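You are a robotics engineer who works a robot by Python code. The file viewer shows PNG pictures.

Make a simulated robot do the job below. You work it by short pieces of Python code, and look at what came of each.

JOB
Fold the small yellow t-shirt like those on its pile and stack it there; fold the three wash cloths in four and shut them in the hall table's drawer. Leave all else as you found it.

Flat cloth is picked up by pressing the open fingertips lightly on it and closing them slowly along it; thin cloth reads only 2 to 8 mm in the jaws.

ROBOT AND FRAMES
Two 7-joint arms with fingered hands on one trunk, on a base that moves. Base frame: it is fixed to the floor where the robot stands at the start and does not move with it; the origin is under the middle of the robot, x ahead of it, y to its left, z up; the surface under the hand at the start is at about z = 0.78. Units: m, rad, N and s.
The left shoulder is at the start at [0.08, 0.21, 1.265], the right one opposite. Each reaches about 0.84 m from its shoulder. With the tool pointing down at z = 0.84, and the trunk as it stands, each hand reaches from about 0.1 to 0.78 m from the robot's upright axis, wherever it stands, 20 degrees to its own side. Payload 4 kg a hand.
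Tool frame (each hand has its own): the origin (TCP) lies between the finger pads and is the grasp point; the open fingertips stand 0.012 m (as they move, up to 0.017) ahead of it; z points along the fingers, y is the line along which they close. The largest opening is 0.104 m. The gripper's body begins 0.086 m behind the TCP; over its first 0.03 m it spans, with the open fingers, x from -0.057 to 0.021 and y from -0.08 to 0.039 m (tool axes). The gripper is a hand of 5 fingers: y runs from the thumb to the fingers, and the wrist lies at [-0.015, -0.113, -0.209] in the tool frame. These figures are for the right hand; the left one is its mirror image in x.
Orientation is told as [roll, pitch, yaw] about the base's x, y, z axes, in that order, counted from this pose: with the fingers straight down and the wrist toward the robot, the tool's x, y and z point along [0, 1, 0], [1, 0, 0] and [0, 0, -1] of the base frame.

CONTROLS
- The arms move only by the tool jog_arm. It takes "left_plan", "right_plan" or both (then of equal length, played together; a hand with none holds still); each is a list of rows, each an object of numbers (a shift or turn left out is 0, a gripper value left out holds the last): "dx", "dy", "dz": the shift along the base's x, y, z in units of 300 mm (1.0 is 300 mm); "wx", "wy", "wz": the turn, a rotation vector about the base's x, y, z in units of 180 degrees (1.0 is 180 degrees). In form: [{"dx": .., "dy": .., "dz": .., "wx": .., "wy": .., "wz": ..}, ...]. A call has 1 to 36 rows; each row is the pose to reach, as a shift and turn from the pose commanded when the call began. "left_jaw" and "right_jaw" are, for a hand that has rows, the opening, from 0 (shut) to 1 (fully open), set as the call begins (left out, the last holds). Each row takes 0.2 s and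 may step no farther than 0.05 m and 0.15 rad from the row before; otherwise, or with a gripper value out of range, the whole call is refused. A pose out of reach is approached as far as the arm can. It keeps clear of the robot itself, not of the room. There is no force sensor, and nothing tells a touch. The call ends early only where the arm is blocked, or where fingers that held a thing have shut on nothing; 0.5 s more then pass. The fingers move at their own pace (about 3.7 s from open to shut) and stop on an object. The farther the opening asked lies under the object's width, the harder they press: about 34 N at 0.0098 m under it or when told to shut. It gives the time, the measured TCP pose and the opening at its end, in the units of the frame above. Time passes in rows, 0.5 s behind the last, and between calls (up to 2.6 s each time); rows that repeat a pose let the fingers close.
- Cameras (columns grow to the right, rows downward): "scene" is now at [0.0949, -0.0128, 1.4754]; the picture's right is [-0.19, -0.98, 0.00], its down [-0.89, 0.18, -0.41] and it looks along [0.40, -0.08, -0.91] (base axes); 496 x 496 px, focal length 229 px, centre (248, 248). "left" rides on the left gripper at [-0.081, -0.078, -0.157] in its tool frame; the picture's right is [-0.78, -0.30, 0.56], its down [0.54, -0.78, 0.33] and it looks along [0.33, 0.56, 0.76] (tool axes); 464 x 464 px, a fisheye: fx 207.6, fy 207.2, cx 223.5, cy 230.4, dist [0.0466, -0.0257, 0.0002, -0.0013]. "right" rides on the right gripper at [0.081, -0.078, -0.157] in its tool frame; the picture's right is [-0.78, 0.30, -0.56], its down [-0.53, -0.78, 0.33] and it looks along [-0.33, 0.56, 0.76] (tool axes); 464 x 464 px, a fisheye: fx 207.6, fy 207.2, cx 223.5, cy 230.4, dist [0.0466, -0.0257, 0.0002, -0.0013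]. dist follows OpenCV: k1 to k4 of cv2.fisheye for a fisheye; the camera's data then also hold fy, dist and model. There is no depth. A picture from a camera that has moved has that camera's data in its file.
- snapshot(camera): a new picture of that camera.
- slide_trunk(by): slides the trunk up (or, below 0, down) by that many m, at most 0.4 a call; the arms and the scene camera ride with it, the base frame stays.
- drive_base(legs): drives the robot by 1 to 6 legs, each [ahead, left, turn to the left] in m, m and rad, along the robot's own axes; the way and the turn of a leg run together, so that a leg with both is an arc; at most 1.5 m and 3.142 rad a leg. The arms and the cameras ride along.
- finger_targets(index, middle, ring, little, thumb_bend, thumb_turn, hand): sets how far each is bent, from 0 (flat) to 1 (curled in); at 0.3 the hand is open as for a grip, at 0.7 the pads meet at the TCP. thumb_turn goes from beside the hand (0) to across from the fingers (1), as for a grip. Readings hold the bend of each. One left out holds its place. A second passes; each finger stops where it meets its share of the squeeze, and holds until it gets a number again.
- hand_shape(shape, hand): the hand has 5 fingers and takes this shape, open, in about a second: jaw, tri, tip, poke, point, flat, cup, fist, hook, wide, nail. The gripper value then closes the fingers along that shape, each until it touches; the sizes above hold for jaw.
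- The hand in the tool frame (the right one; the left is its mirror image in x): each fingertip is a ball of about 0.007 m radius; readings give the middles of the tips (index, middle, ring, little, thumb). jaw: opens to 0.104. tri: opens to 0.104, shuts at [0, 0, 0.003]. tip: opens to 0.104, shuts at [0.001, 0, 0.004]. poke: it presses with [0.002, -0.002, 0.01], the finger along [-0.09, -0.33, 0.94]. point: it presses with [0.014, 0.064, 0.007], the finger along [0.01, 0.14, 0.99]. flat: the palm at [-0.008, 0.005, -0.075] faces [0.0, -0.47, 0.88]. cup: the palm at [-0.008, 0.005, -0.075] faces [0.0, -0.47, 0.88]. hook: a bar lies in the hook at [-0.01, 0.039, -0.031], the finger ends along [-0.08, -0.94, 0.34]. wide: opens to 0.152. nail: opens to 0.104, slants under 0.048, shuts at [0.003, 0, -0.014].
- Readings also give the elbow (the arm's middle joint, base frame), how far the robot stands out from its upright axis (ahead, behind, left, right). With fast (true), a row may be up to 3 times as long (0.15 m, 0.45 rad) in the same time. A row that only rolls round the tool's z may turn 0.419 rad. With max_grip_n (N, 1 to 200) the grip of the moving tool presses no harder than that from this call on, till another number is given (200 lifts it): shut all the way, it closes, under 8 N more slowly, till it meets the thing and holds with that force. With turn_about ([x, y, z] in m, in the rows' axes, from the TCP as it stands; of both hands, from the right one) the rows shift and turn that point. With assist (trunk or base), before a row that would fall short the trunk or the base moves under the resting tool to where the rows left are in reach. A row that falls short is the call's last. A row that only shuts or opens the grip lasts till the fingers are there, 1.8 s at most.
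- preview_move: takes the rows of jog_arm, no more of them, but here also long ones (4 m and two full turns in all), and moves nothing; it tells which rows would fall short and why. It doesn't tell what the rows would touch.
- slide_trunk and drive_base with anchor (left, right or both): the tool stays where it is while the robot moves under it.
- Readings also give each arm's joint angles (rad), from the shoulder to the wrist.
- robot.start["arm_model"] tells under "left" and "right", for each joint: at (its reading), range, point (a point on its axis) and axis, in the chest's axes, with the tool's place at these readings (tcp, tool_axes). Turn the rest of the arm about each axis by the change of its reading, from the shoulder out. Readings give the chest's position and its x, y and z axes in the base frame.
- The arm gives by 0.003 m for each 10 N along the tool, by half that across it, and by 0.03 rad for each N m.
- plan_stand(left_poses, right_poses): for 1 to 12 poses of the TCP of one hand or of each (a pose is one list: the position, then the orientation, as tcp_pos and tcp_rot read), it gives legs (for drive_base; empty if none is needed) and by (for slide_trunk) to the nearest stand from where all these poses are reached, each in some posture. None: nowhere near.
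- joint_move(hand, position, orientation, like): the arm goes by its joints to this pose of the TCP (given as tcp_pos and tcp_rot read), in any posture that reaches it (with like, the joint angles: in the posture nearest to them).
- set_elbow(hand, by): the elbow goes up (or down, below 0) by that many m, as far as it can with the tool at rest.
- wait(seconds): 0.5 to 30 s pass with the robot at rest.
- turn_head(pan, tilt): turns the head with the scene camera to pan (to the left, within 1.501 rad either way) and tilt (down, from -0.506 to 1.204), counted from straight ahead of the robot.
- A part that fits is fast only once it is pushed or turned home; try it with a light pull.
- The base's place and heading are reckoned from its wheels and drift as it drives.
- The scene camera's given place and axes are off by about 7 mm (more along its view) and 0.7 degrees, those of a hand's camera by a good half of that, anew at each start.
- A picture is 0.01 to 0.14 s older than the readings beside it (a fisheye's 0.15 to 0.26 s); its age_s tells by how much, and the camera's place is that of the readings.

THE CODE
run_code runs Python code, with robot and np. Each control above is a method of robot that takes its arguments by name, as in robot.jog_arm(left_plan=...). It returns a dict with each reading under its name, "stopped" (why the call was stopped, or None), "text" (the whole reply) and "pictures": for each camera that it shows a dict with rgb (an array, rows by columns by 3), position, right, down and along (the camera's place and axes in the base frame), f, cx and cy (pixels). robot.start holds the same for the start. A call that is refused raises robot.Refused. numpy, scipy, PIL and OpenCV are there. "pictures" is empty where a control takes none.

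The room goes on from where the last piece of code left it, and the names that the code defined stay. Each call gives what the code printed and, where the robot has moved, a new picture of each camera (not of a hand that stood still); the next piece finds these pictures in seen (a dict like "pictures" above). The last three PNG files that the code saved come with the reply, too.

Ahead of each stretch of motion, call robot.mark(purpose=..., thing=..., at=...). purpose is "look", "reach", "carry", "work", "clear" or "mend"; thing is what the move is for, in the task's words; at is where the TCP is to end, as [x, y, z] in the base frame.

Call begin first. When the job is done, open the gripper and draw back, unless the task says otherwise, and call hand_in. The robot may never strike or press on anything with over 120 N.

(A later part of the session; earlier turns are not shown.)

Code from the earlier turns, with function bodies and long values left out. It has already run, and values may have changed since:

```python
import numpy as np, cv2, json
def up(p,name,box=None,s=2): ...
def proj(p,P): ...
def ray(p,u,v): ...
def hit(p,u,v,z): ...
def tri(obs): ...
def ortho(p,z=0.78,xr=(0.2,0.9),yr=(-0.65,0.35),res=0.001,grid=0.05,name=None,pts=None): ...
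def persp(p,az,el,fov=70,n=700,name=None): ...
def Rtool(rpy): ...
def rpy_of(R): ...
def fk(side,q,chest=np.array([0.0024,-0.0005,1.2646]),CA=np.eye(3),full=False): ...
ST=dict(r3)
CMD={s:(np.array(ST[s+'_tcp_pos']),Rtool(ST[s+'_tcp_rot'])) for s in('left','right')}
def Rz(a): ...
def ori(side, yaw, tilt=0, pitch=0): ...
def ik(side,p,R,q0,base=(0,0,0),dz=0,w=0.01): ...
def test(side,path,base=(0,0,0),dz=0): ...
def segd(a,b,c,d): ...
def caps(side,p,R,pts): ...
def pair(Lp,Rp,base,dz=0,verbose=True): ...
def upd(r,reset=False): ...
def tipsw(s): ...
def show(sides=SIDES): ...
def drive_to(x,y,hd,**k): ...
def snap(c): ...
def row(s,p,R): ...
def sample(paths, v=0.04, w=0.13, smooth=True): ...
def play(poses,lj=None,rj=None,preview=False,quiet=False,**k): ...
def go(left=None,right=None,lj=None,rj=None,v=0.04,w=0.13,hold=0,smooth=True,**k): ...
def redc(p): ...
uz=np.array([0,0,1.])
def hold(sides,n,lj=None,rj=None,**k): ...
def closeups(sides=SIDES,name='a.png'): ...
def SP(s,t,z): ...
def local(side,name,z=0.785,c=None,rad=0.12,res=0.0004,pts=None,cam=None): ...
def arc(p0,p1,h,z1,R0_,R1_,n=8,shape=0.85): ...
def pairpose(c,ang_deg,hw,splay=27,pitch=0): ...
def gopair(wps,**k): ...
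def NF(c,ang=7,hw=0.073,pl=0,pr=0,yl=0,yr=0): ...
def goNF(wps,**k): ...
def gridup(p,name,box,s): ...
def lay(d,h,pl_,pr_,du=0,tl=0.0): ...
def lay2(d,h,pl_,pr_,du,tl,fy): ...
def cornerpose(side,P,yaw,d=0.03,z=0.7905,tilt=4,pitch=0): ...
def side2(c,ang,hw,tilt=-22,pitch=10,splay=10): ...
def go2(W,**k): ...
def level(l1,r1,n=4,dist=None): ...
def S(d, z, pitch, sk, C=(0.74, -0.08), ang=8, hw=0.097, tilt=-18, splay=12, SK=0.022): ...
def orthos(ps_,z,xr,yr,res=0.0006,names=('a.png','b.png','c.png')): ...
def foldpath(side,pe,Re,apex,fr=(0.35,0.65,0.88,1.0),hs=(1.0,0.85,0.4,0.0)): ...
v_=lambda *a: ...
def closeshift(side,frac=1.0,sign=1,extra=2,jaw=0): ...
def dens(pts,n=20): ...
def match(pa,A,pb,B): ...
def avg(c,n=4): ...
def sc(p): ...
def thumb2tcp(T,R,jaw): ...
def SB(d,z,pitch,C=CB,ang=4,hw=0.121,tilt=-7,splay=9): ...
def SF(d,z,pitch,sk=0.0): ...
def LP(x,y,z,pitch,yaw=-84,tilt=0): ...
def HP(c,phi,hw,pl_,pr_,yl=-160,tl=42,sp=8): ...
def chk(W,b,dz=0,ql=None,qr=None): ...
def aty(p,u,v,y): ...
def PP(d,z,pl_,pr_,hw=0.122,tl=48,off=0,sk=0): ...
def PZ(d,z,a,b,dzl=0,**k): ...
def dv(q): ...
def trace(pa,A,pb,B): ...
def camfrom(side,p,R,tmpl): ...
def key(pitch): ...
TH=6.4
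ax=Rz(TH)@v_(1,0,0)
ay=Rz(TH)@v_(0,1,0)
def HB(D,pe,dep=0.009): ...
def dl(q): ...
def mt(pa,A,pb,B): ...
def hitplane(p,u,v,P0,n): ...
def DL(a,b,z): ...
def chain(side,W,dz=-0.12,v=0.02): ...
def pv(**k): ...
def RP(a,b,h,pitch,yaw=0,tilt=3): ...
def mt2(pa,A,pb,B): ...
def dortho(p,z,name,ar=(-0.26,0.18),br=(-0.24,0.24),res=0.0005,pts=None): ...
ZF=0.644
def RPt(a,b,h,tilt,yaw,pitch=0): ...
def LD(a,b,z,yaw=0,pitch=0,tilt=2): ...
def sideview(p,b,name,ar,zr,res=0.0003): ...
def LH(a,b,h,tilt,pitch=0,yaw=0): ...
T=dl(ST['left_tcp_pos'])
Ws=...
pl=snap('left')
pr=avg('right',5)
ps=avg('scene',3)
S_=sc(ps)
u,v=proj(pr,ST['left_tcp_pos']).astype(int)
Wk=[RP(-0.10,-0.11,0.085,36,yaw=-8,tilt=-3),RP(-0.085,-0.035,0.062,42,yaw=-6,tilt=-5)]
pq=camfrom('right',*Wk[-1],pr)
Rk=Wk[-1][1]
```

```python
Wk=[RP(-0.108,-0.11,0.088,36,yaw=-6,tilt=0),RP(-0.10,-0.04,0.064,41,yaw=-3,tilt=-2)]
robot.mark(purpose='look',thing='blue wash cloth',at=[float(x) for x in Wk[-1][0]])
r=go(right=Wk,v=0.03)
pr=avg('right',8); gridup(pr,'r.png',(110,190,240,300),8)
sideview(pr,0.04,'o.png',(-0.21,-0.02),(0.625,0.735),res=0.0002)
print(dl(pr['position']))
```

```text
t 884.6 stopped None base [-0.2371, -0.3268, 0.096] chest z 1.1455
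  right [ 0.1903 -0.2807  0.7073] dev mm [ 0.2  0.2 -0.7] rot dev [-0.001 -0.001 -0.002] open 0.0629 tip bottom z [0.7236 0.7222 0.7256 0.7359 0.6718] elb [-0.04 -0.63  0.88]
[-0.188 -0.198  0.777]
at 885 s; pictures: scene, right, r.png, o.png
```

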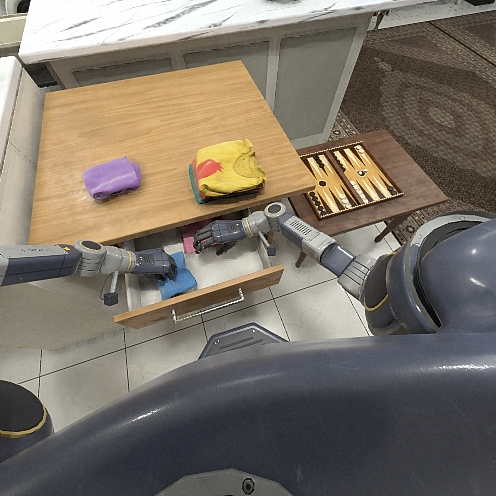

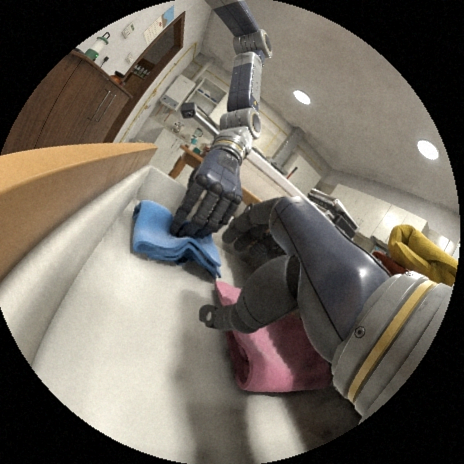

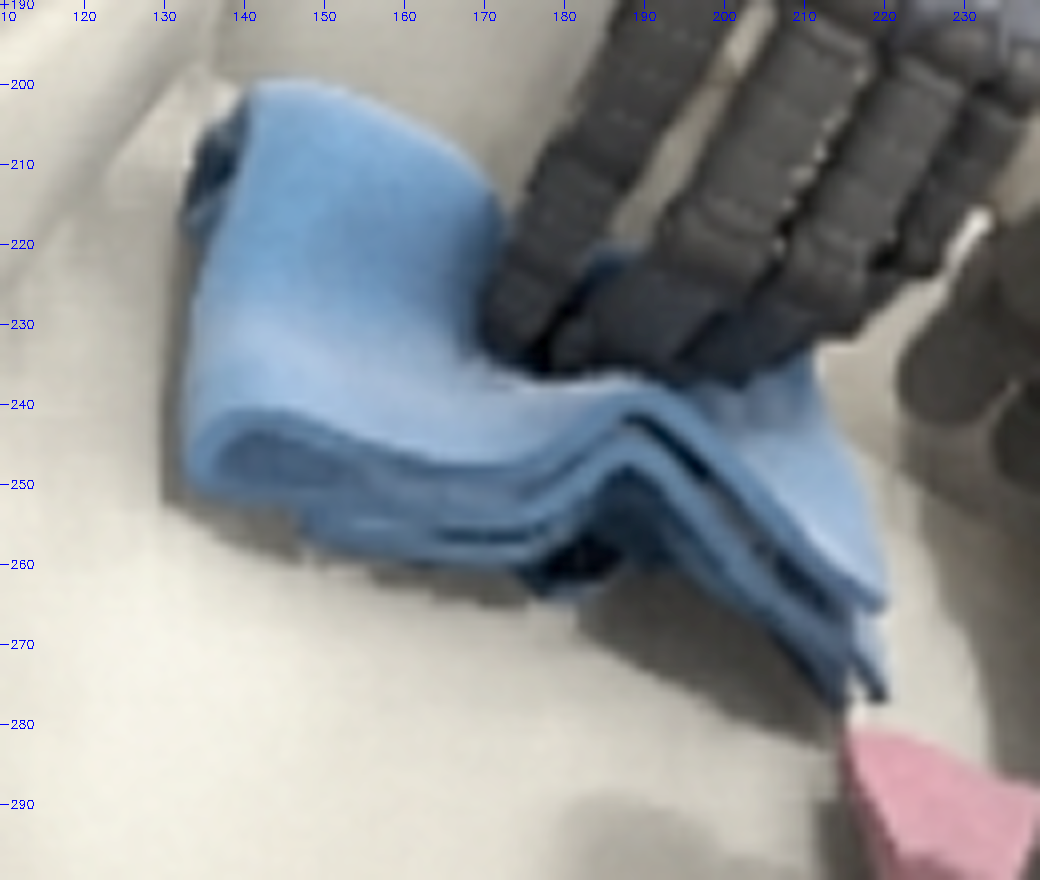

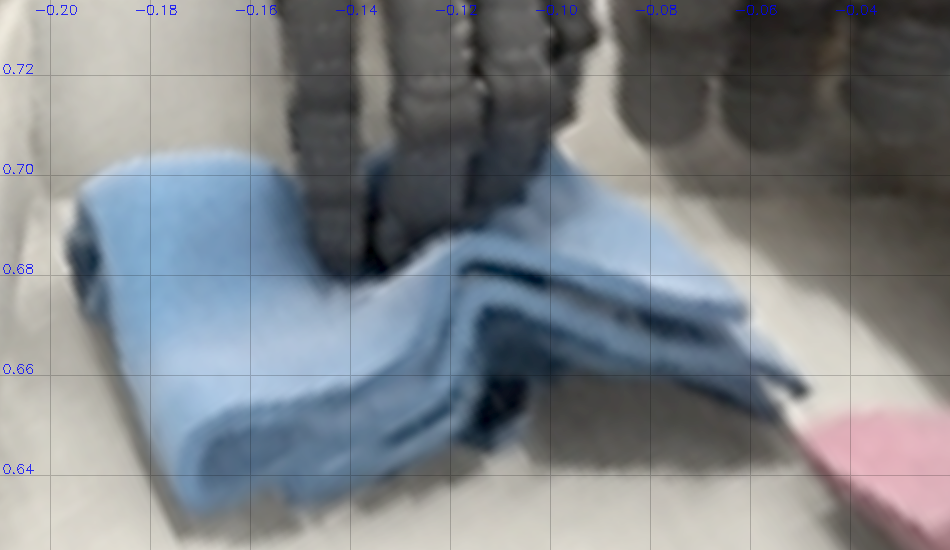

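```python
Ws=[LH(-0.13,0.10,0.07,2,4,-90),LH(-0.14,0.085,0.19,2,15,-90),LH(-0.175,0.075,0.255,2,28,-90)]
pv(left=Ws)
print(proj(pr,[DL(-0.25,0.04,0.83),DL(-0.175,0.04,0.83),DL(-0.10,0.04,0.83)]).round())
robot.mark(purpose='mend',thing='blue wash cloth',at=[float(x) for x in Ws[-1][0]])
r=go(left=Ws,v=0.03)
pl=snap('left'); pr=avg('right',6); ps=avg('scene',3); S_=sc(ps)
u,v=proj(pr,ST['left_tcp_pos']).astype(int); print(u,v); gridup(pr,'r.png',(u-80,max(v-40,0),u+60,v+100),7)
up(pl,'l.png',(130,150,380,400),4)
```

```text
7 every row is in reach
[[166.  76.]
 [221. 113.]
 [271. 153.]]
t 886.7 stopped None base [-0.2371, -0.3268, 0.096] chest z 1.145
  left [ 0.1026 -0.1742  0.8984] dev mm [-0.1  0.8 -0.6] rot dev [ 0.006  0.002 -0.001] open 0.0 tip bottom z [0.8896 0.8893 0.8956 0.9038 0.8831] elb [-0.1   0.18  1.2 ]
247 78
at 887 s; pictures: scene, left, r.png, l.png
```

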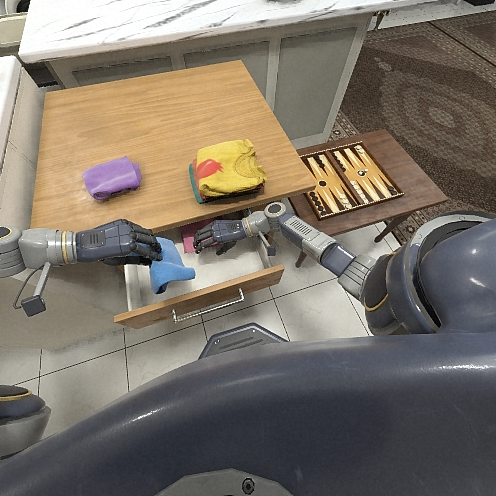

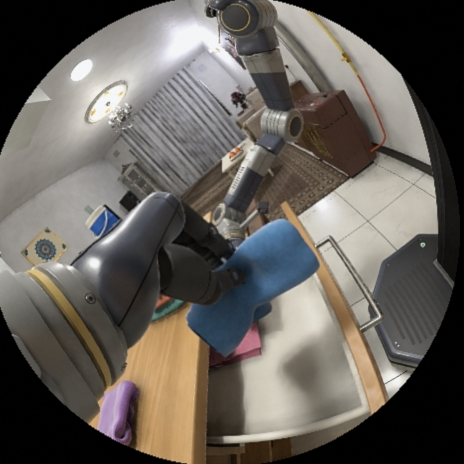

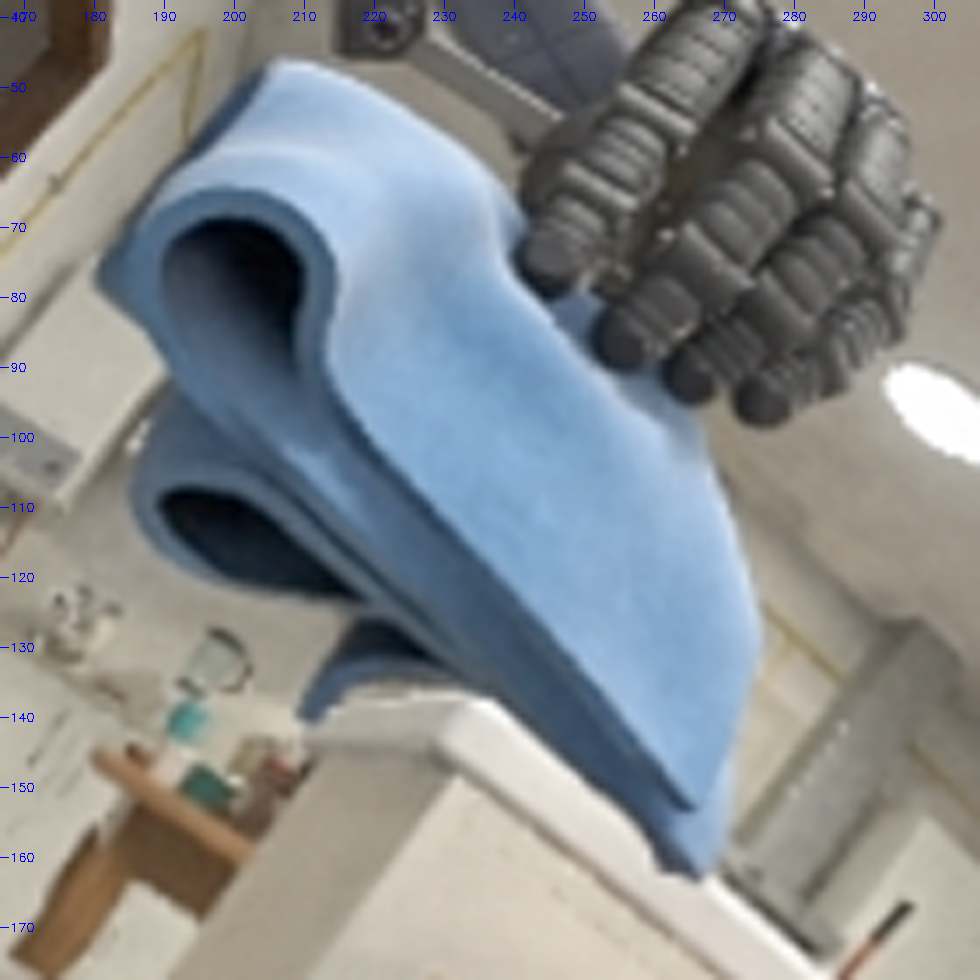

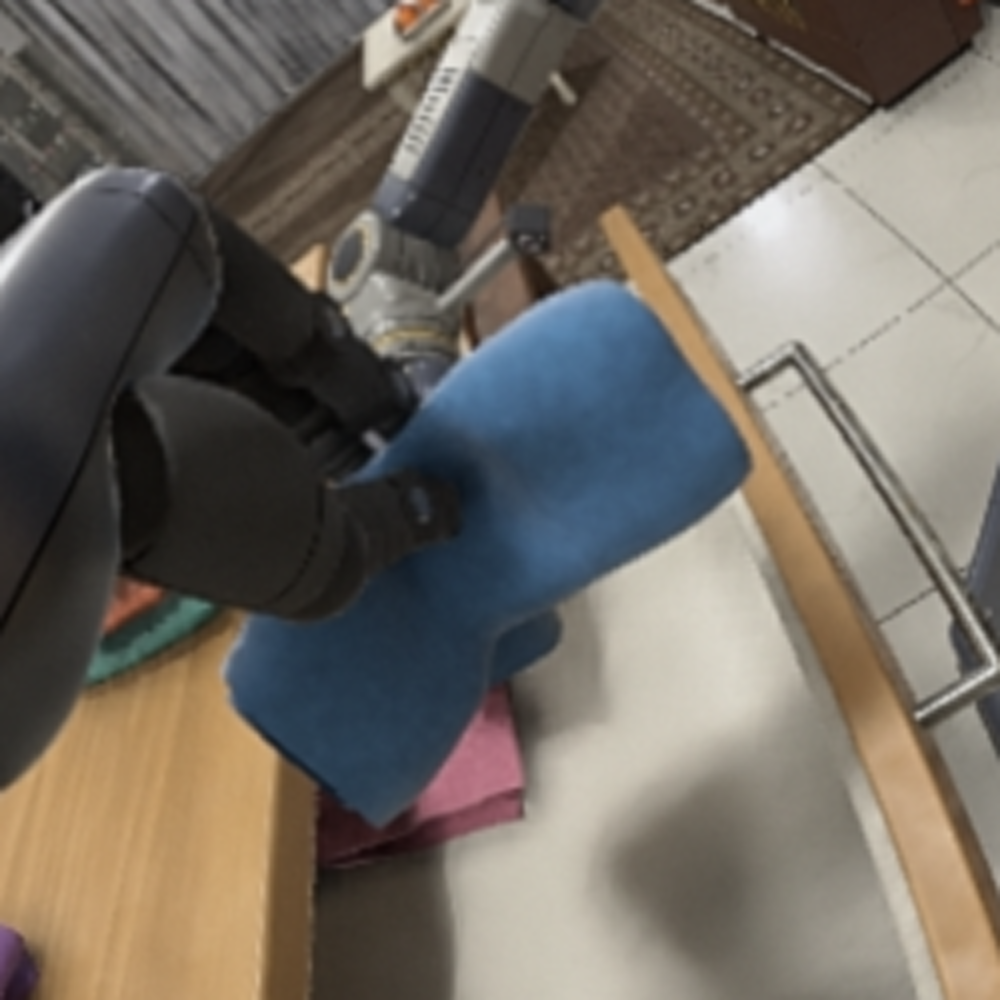

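```python
Lw=[LH(-0.15,0.085,0.19,2,-5,-90),LH(-0.132,0.08,0.125,2,-46,-90)]
Rw=[RP(-0.125,-0.17,0.135,32,yaw=-8,tilt=0),RP(-0.16,-0.32,0.175,25,yaw=-13,tilt=0)]
Ll=[LH(-0.131,0.065,0.086,2,-48,-90),LH(-0.131,0.025,0.063,2,-48,-90),LH(-0.131,-0.025,0.047,2,-48,-90),LH(-0.131,-0.07,0.04,2,-48,-90)]
pv(left=Lw,right=Rw); pv(left=Lw+Ll); chain('left',Lw+Ll,v=0.04)
```

```text
10 every row is in reach
16 every row is in reach
0 [-0.17   0.078  0.887] [ 1.1   1.78 -2.18  1.88 -0.07  0.69  1.15] 0.0 0.0
3 [-0.157  0.084  0.854] [ 0.84  1.95 -2.31  1.89 -0.11  0.48  1.32] 0.0 0.0
6 [-0.147  0.085  0.825] [ 0.48  2.07 -2.52  1.87 -0.28  0.33  1.7 ] 0.0 0.0
9 [-0.139  0.083  0.805] [ 0.25  2.02 -2.52  1.79 -1.01  0.48  2.57] 0.0 0.0
12 [-0.133  0.08   0.773] [ 0.03  1.85 -2.52  1.61 -1.27  0.78  2.9 ] 0.0 0.0
15 [-0.131  0.006  0.7  ] [-0.23  1.57 -2.52  1.25 -1.27  0.87  2.95] 0.0 0.002
17 [-0.131 -0.07   0.684] [-0.42  1.44 -2.44  0.96 -1.2   0.98  2.9 ] 0.0 0.0
at 887 s; pictures: scene
```

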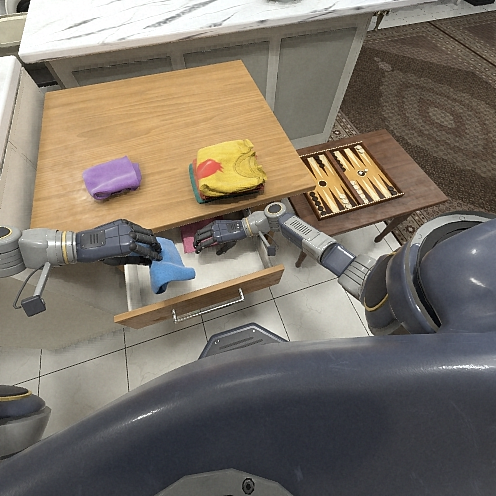

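```python
r=go(left=Lw,right=Rw,v=0.035)
pl=snap('left'); pr=avg('right',4); ps=avg('scene',4); S_=sc(ps)
u,v=proj(pr,ST['left_tcp_pos']).astype(int); print(u,v); gridup(pr,'r.png',(u-50,max(v-35,0),u+40,v+55),9)
up(pl,'l.png',(130,150,380,400),4); gridup(ps,'s.png',(125,230,215,305),10)
```

```text
t 891.6 stopped None base [-0.2371, -0.3268, 0.096] chest z 1.1458
  left [ 0.145  -0.1655  0.7681] dev mm [ 0.1 -0.3 -0.9] rot dev [-0.001  0.001  0.002] open 0.0 tip bottom z [0.754  0.7547 0.7606 0.7692 0.7675] elb [0.04 0.04 1.  ]
  right [ 0.1619 -0.5661  0.818 ] dev mm [ 0.2 -0.3 -1. ] rot dev [0.002 0.003 0.   ] open 0.0629 tip bottom z [0.8246 0.8239 0.8281 0.8401 0.7913] elb [-0.15 -0.74  0.94]
197 157
at 892 s; pictures: scene, right, left, r.png, l.png, s.png
```

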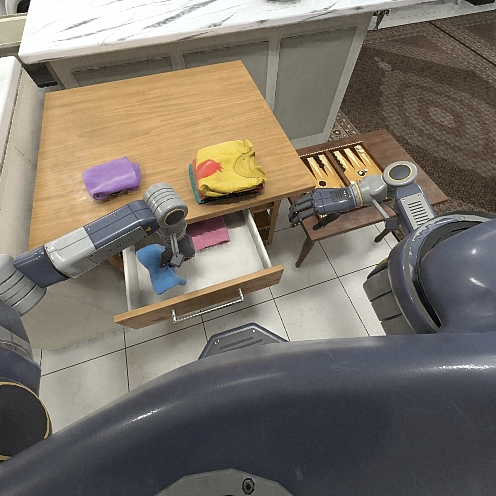

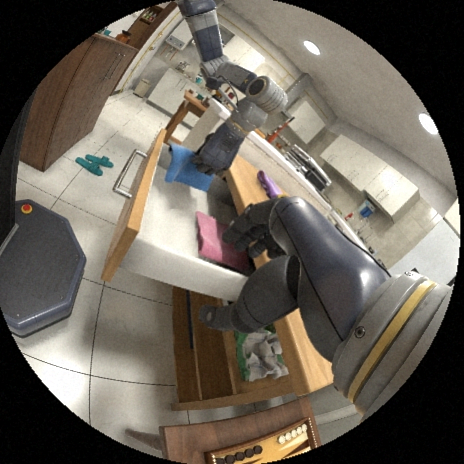

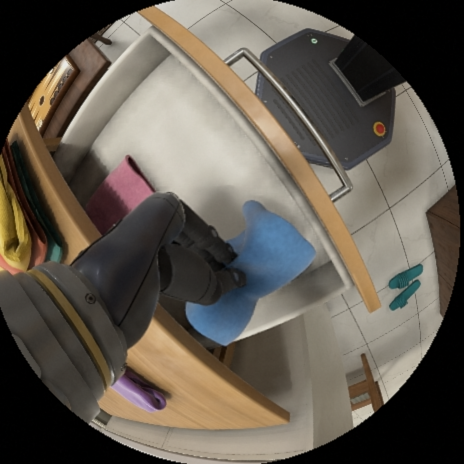

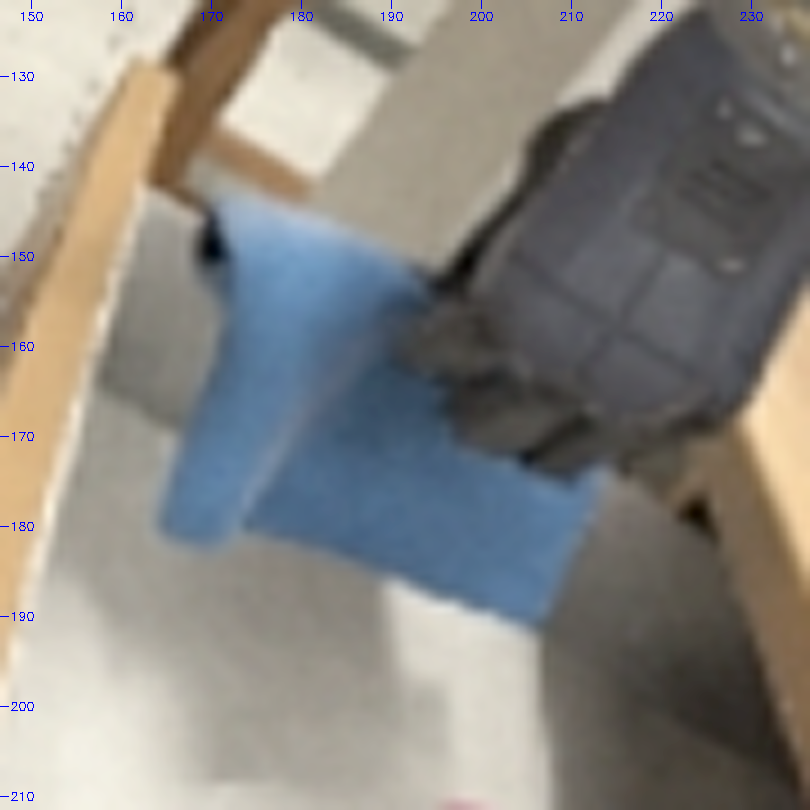

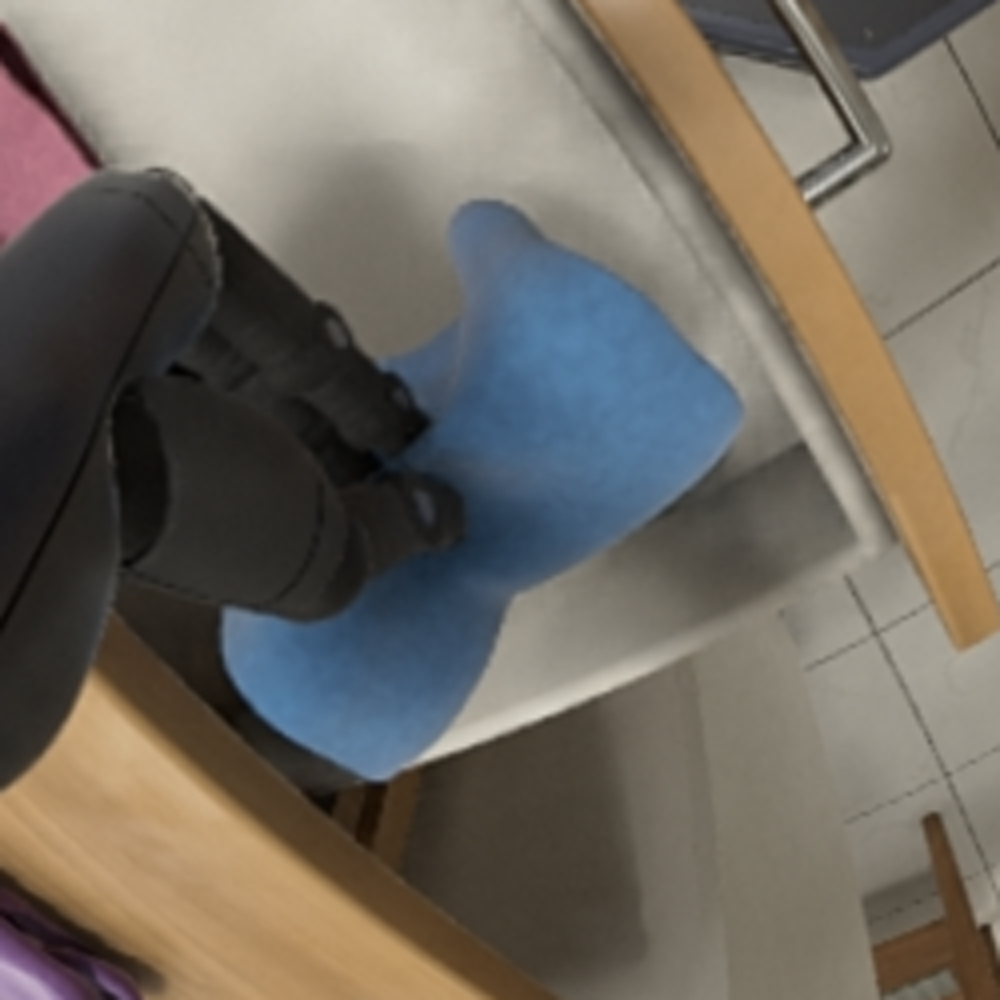

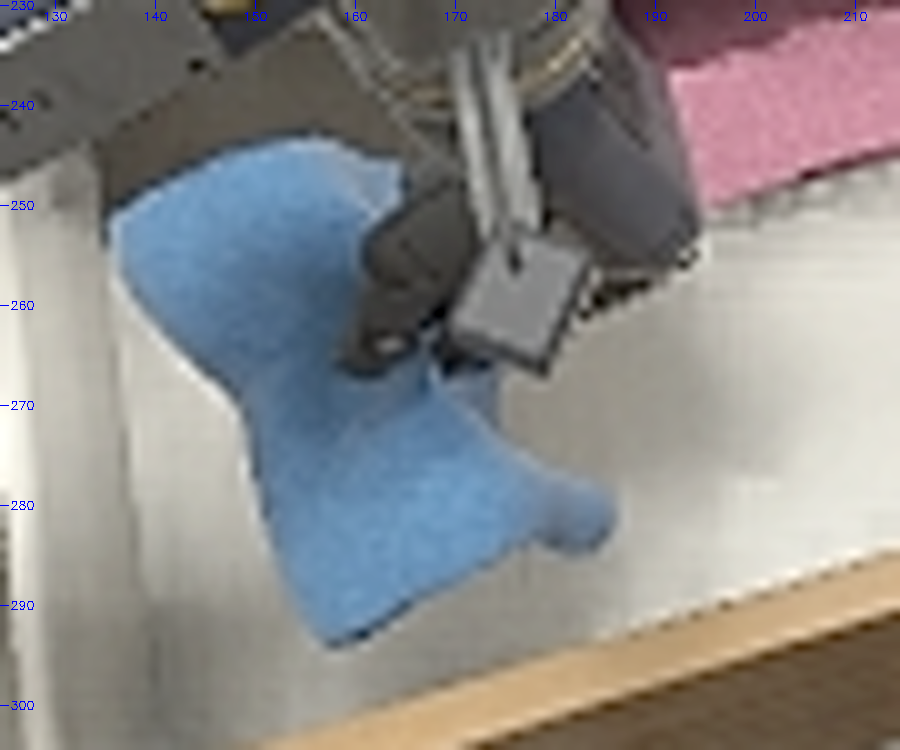

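```python
T=dl(ST['left_tcp_pos']); print(T)
print('upper tube tip',tri([(pr,168,182),(S_,184,282.5),(pl,251,201)])[1],dl(tri([(pr,168,182),(S_,184,282.5),(pl,251,201)])[0])-T)
print('fold near',dl(tri([(pl,316,252),(S_,157.5,294)])[0])-T,'fold far',dl(tri([(pl,225,344),(S_,136,253)])[0])-T)
for a in (0.055,0.07): print(a,dl(hitplane(pr,206.5,191.5,DL(T[0]+a,0,0),ax))-T)
for b in (0.0,0.02,0.04): print(b,dl(hitplane(pr,188,185,DL(0,T[1]+b,0),ay))-T)
```

```text
[-0.132  0.08   0.768]
upper tube tip [0.0032, 0.0005, 0.0034] [-0.034 -0.026 -0.092]
fold near [-0.076  0.034 -0.008] fold far [0.041 0.061 0.029]
0.055 [ 0.055 -0.067 -0.041]
0.07 [ 0.07  -0.032 -0.057]
0.0 [ 0.027  0.    -0.083]
0.02 [ 0.033  0.02  -0.092]
0.04 [ 0.04   0.04  -0.101]
at 892 s; pictures: none, as the robot has not moved
```

```python
Ll=[LH(-0.138,0.082,0.10,2,-58,-100),LH(-0.139,0.068,0.083,2,-58,-101),LH(-0.139,0.03,0.064,2,-57,-101),LH(-0.139,-0.02,0.049,2,-54,-101),LH(-0.139,-0.062,0.042,2,-50,-101)]
pv(left=Ll)
r=go(left=Ll,v=[0.02,0.014,0.018,0.02,0.02])
pl=snap('left'); pr=avg('right',4); ps=avg('scene',4); S_=sc(ps)
up(pl,'l.png',(130,150,380,400),4); gridup(ps,'s.png',(155,225,255,305),9)
u,v=proj(pr,ST['left_tcp_pos']).astype(int); print(u,v); gridup(pr,'r.png',(u-50,max(v-45,0),u+40,v+35),9)
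```

```text
7 every row is in reach
t 894.6 stopped None base [-0.2371, -0.3268, 0.096] chest z 1.1458
  left [ 0.1539 -0.3076  0.6848] dev mm [ 0.1 -0.5 -1.2] rot dev [0.002 0.002 0.003] open 0.0 tip bottom z [0.6708 0.6714 0.677  0.6852 0.6851] elb [ 0.07 -0.11  0.98]
175 209
at 895 s; pictures: scene, left, l.png, s.png, r.png
```

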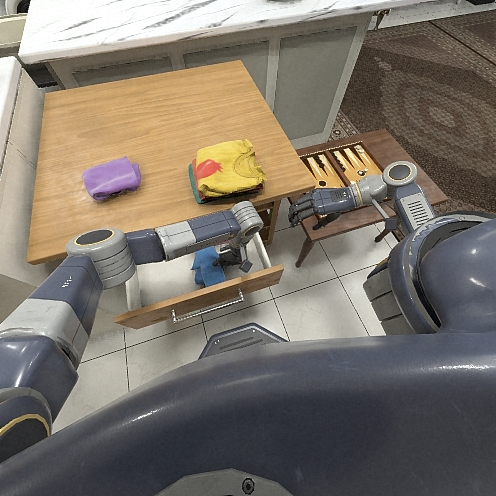

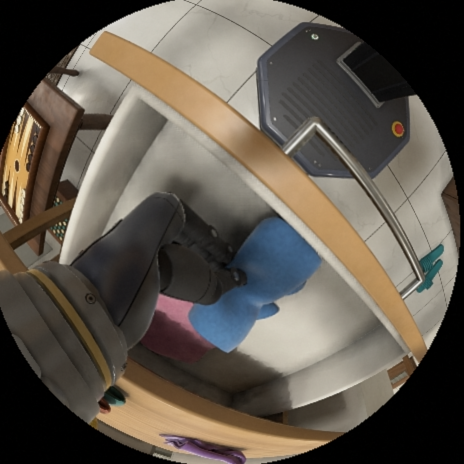

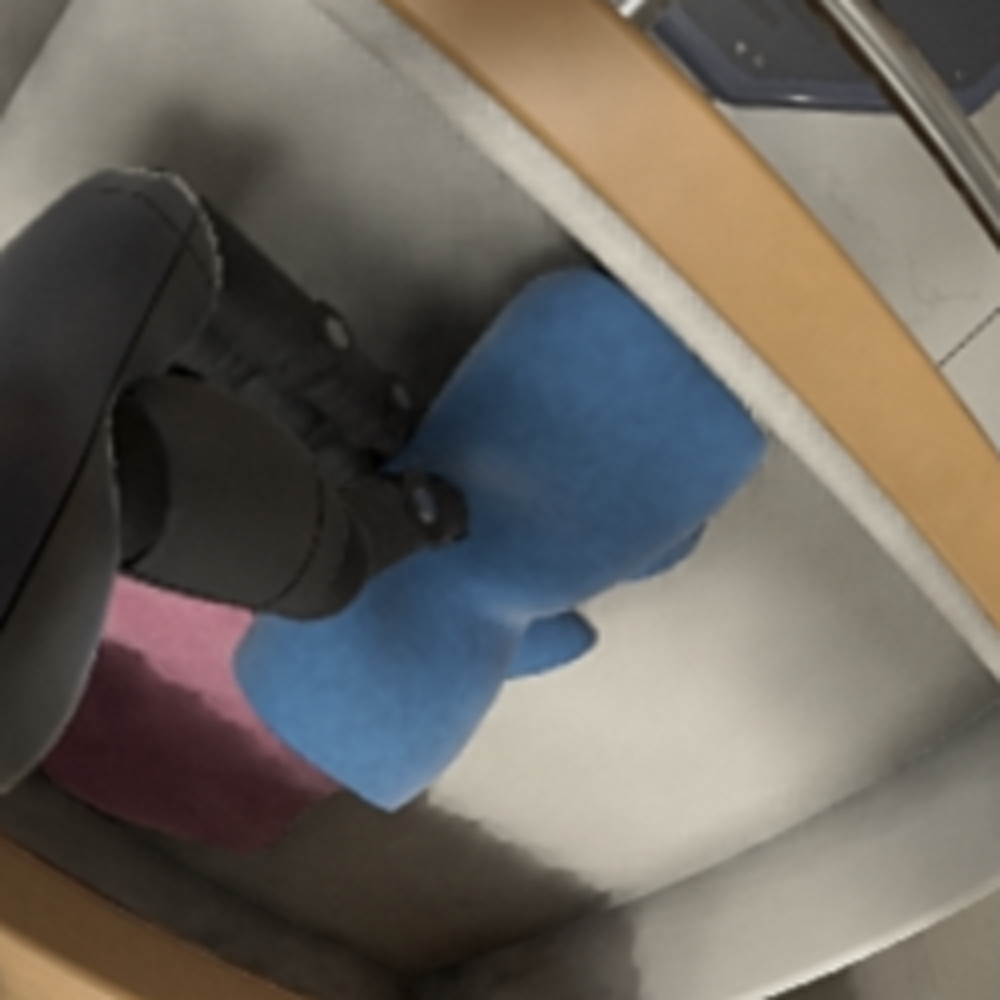

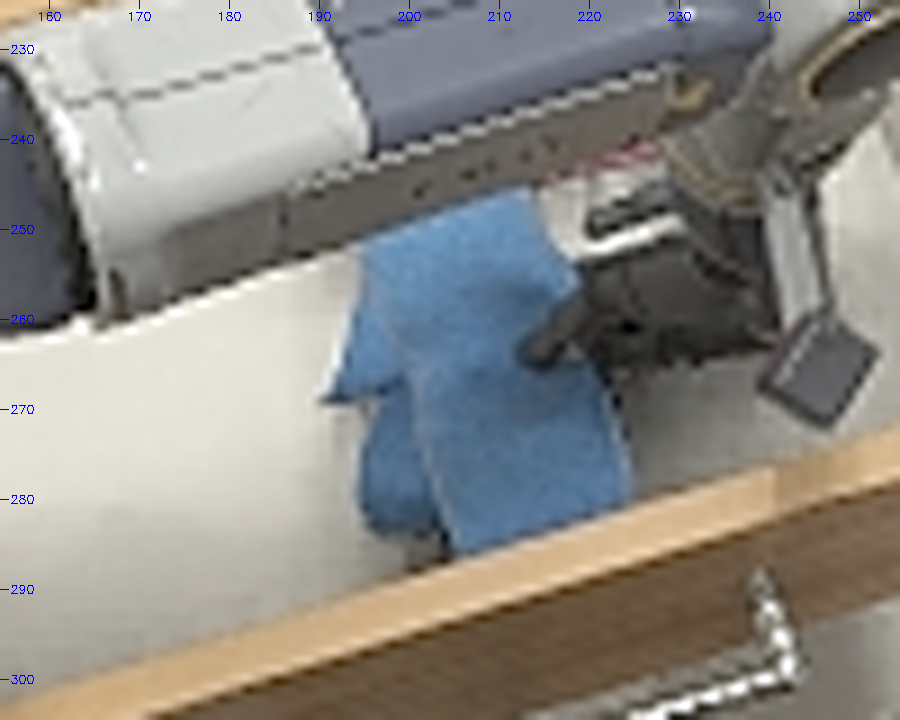

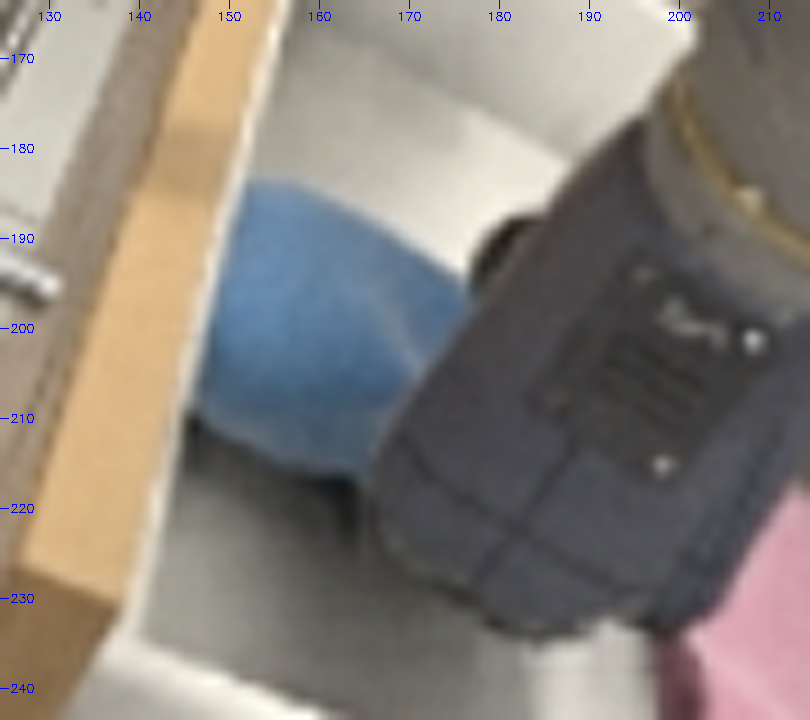

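```python
Lp,LR=CMD['left']; ty=LR[:,1]; tz=LR[:,2]
robot.mark(purpose='clear',thing='blue wash cloth',at=[float(x) for x in DL(-0.13,-0.07,0.81)])
n=11
r=play({'left':[(Lp-ty*0.028*min(1,(i+1)/10),LR) for i in range(n)]},lj=0.62)
pl=snap('left'); up(pl,'l0.png',(130,150,380,400),4)
Lp=CMD['left'][0]
Ws=[(Lp-0.035*tz+0.012*uz,LR),LH(-0.135,-0.088,0.135,2,-38,-97),LH(-0.13,-0.06,0.16,2,-15,-92)]
pv(left=Ws)
r=go(left=Ws,v=0.025)
pl=avg('left',3); pr=avg('right',4); ps=avg('scene',4); S_=sc(ps)
dortho(pl,0.66,'l.png',ar=(-0.24,0.08),br=(-0.22,0.12),res=0.0004)
gridup(pr,'r.png',(135,160,235,260),9)
```

```text
t 896.9 stopped None base [-0.2371, -0.3268, 0.096] chest z 1.1458
  left [ 0.1542 -0.2895  0.7063] dev mm [-0.3 -0.4 -1.1] rot dev [0.001 0.    0.003] open 0.0638 tip bottom z [0.6667 0.6671 0.6691 0.676  0.728 ] elb [ 0.08 -0.09  0.98]
7 every row is in reach
t 898.9 stopped None base [-0.2371, -0.3268, 0.096] chest z 1.1458
  left [ 0.1628 -0.3052  0.8027] dev mm [ 0.3 -1.1 -1.3] rot dev [-0.003 -0.002  0.001] open 0.0636 tip bottom z [0.7815 0.7823 0.786  0.7977 0.8032] elb [0.03 0.01 0.96]
at 899 s; pictures: scene, left, l0.png, l.png, r.png
```

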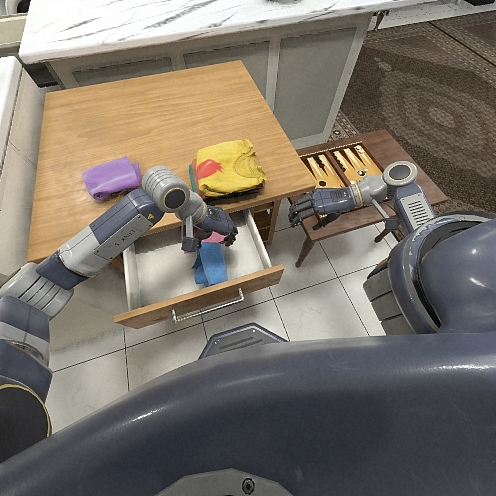

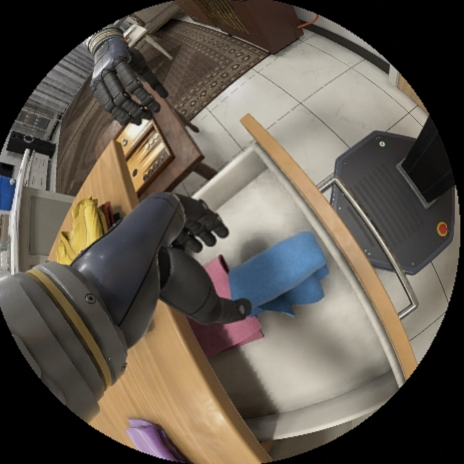

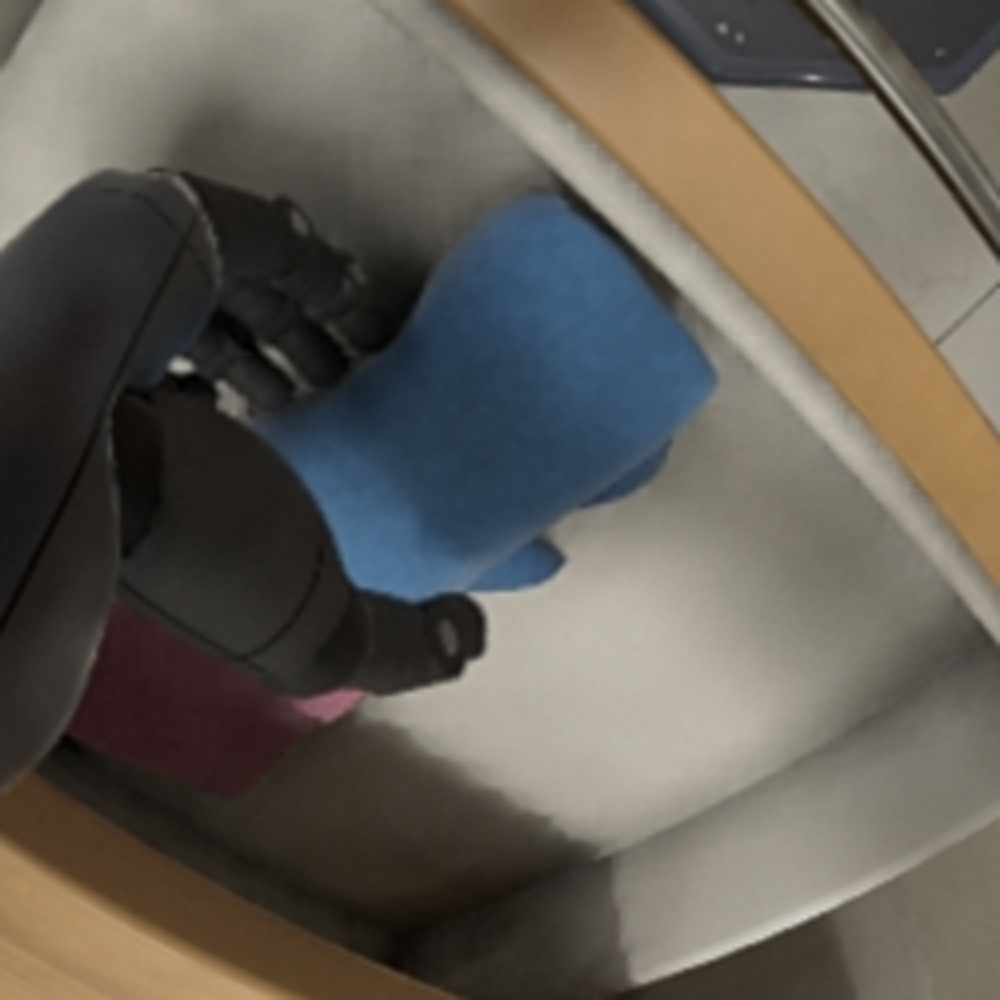

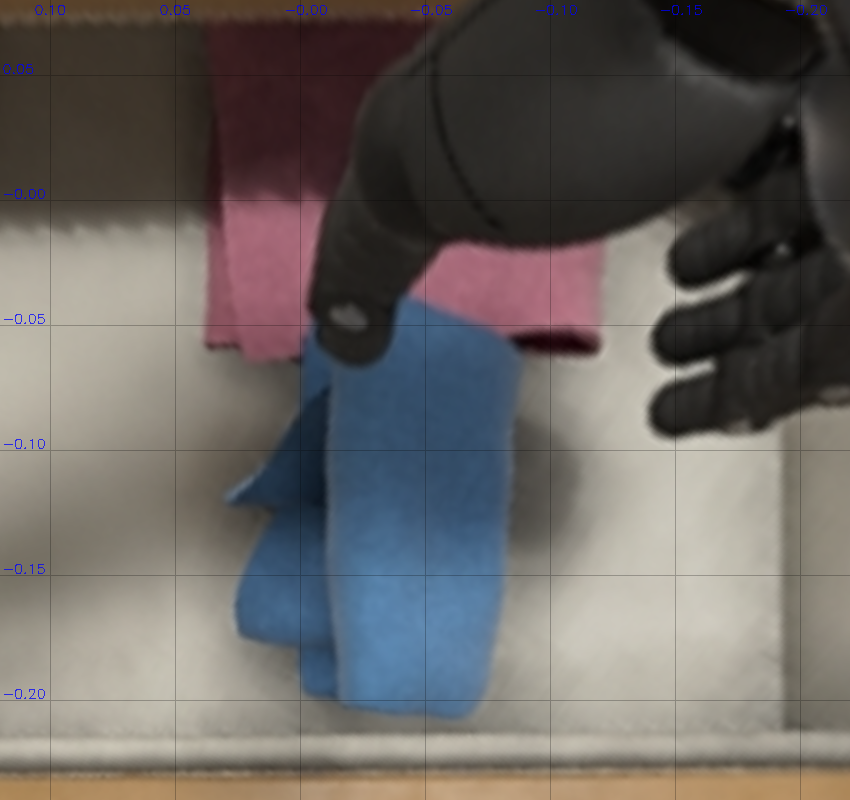

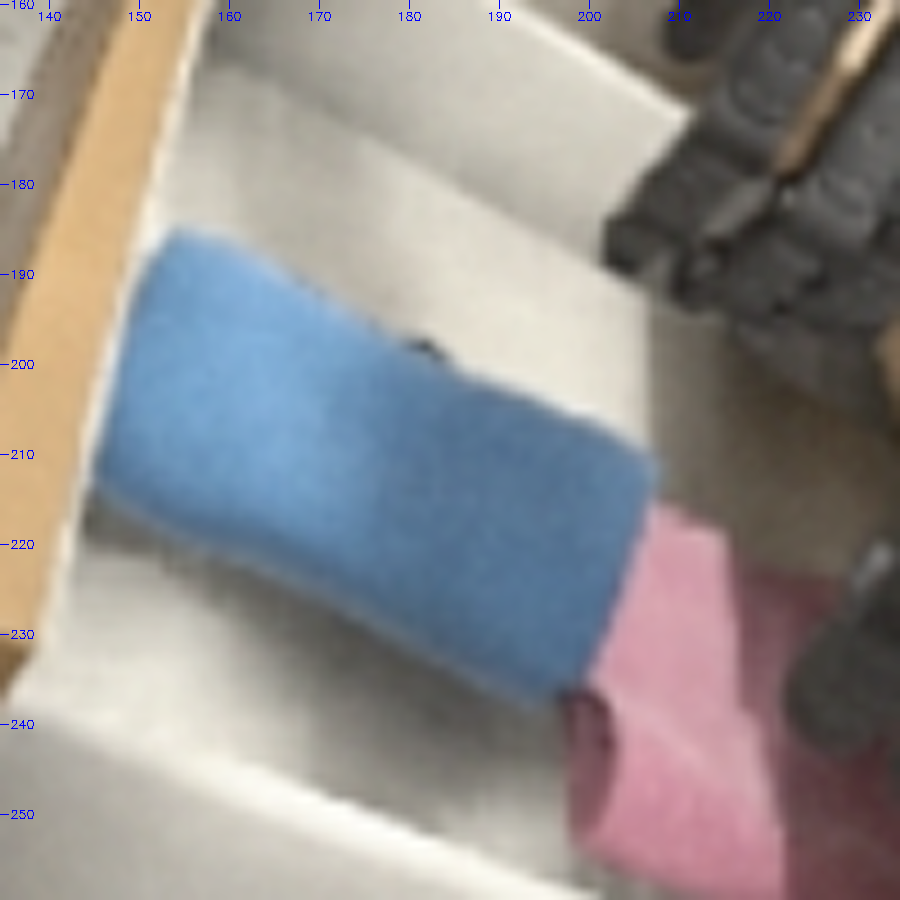

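```python
pl=avg('left',6); ps=avg('scene',8); S_=sc(ps)
gridup(pl,'l.png',(220,220,345,335),8); gridup(ps,'s.png',(180,230,245,295),14)
print(dl(pl['position']),dl(pr['position']))
```

```text
[-0.215 -0.023  0.973] [-0.27  -0.436  0.927]
at 899 s; pictures: l.png, s.png
```

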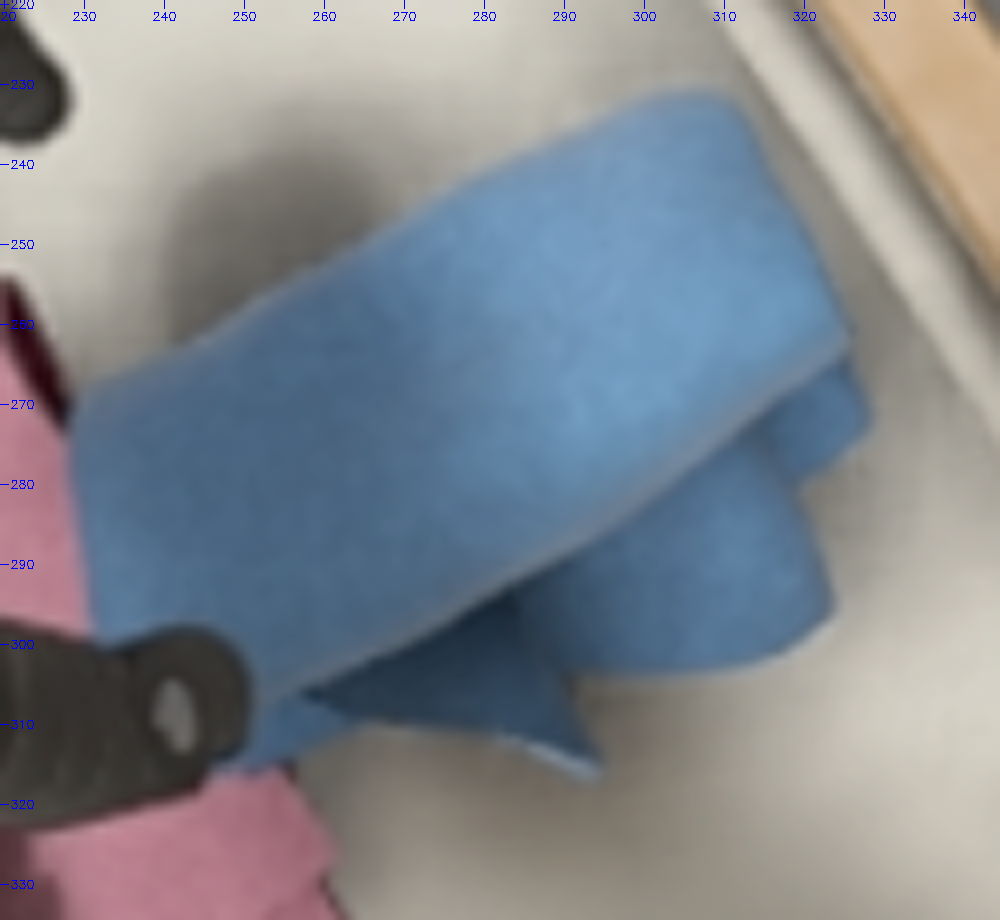

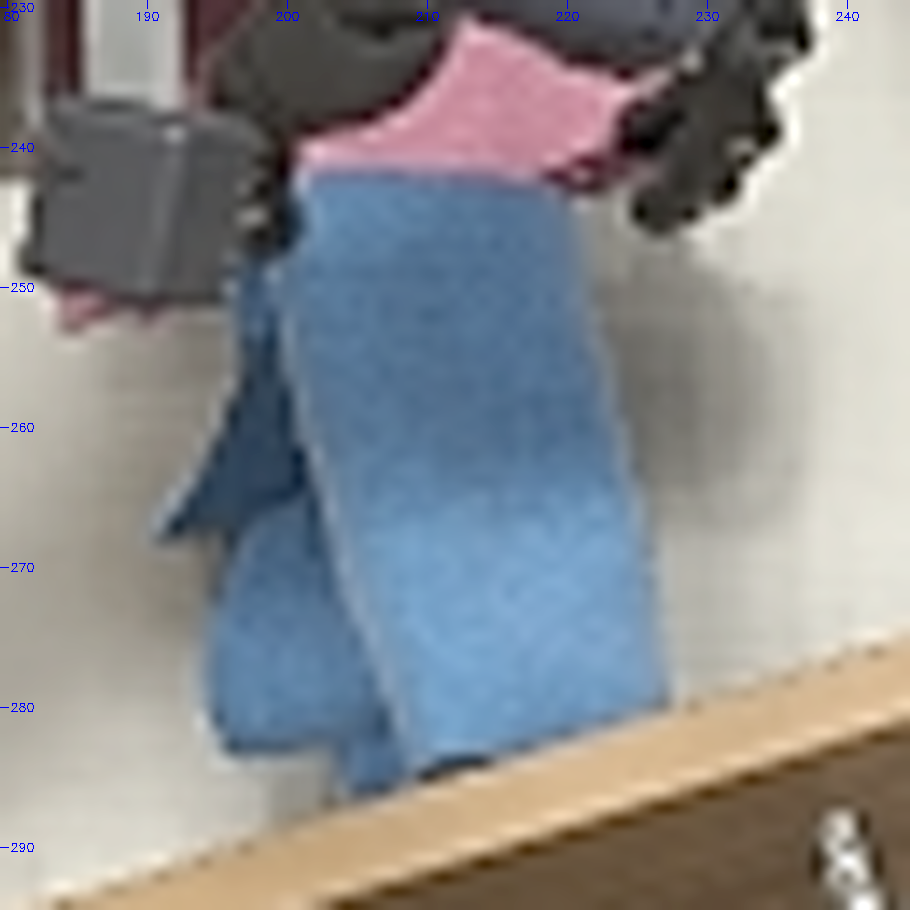

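```python
print('corner tip',dl(tri([(pl,294.5,316),(pr,182.5,198)])[0]),tri([(pl,294.5,316),(pr,182.5,198)])[1])
print('edge'); mt2(pr,[(155,185.5),(163,188.5),(172,194),(181,199),(192,203.5),(206,210)],pl,[(324,262),(310,273),(295,284),(275,295),(253,305),(236,312)])
print('hinge (silhouettes)'); mt2(pr,[(148,215),(160,221),(175,227),(190,235)],pl,[(310,231),(290,237),(265,250),(245,261),(229,270)])
print(dl(tri([(pl,322,297),(S_,195,282.5)])[0]),dl(tri([(pl,328,273),(S_,204.5,286.5)])[0]))
```

```text
corner tip [-0.118  0.027  0.669] [0.0053, 0.0053]
edge
(155, 185.5) [323.3 262.6] [-0.199 -0.018  0.69 ] [0.0001, 0.0001]
(163, 188.5) [310.7 272.4] [-0.179 -0.016  0.692] [0.0002, 0.0002]
(172, 194) [295.8 283.4] [-0.153 -0.014  0.689] [0.0, 0.0]
(181, 199) [280.3 292.1] [-0.128 -0.014  0.688] [0.0001, 0.0001]
(192, 203.5) [261.1 301.3] [-0.099 -0.016  0.693] [0.0004, 0.0004]
(206, 210) [237.8 311.3] [-0.06  -0.019  0.697] [0.0001, 0.0001]
len 0.141
hinge (silhouettes)
(148, 215) [297.4 234.8] [-0.187 -0.075  0.649] [0.0004, 0.0004]
(160, 221) [280.8 241.8] [-0.159 -0.08   0.652] [0.0003, 0.0003]
(175, 227) [260.8 252.3] [-0.123 -0.083  0.657] [0.0003, 0.0003]
(190, 235) [239.9 263.8] [-0.082 -0.087  0.657] [0.0002, 0.0002]
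len 0.106
[-0.172  0.024  0.665] [-0.197 -0.002  0.674]
at 899 s; pictures: none, as the robot has not moved
```

```python
Rt=ori('left',TH-94,0,35)
def TT(a,b,h,R=Rt,jaw=0.4): return (thumb2tcp(DL(a,b,ZF+h),R,jaw),R)
Ws=[LH(-0.13,0.0,0.125,1,10,-93),TT(-0.133,0.025,0.055),TT(-0.135,0.012,0.028),TT(-0.135,-0.008,0.024),TT(-0.135,-0.033,0.025)]
pv(left=Ws)
pq=camfrom('left',*Ws[-1],pl); print(dl(pq['position']),dl(Ws[-1][0]))
robot.mark(purpose='mend',thing='blue wash cloth',at=[float(x) for x in Ws[-1][0]])
r=go(left=Ws,lj=0.4,v=[0.035,0.028,0.018,0.012,0.012])
print(dl(tipsw('left')[4]),dl(tipsw('left')[0]))
pl=snap('left'); ps=avg('scene',4); S_=sc(ps)
up(pl,'l.png',(150,170,370,390),4); gridup(ps,'s.png',(170,230,245,295),12)
```

```text
9 every row is in reach
[-0.206  0.105  0.772] [-0.137 -0.055  0.687]
t 901.9 stopped None base [-0.2371, -0.3268, 0.096] chest z 1.1458
  left [ 0.156  -0.301   0.6862] dev mm [ 0.5 -0.7 -1. ] rot dev [-0.     0.003 -0.   ] open 0.0415 tip bottom z [0.6908 0.6928 0.6955 0.7069 0.6605] elb [-0.12 -0.    0.87]
[-0.135 -0.035  0.668] [-0.144 -0.08   0.698]
at 902 s; pictures: scene, left, l.png, s.png
```

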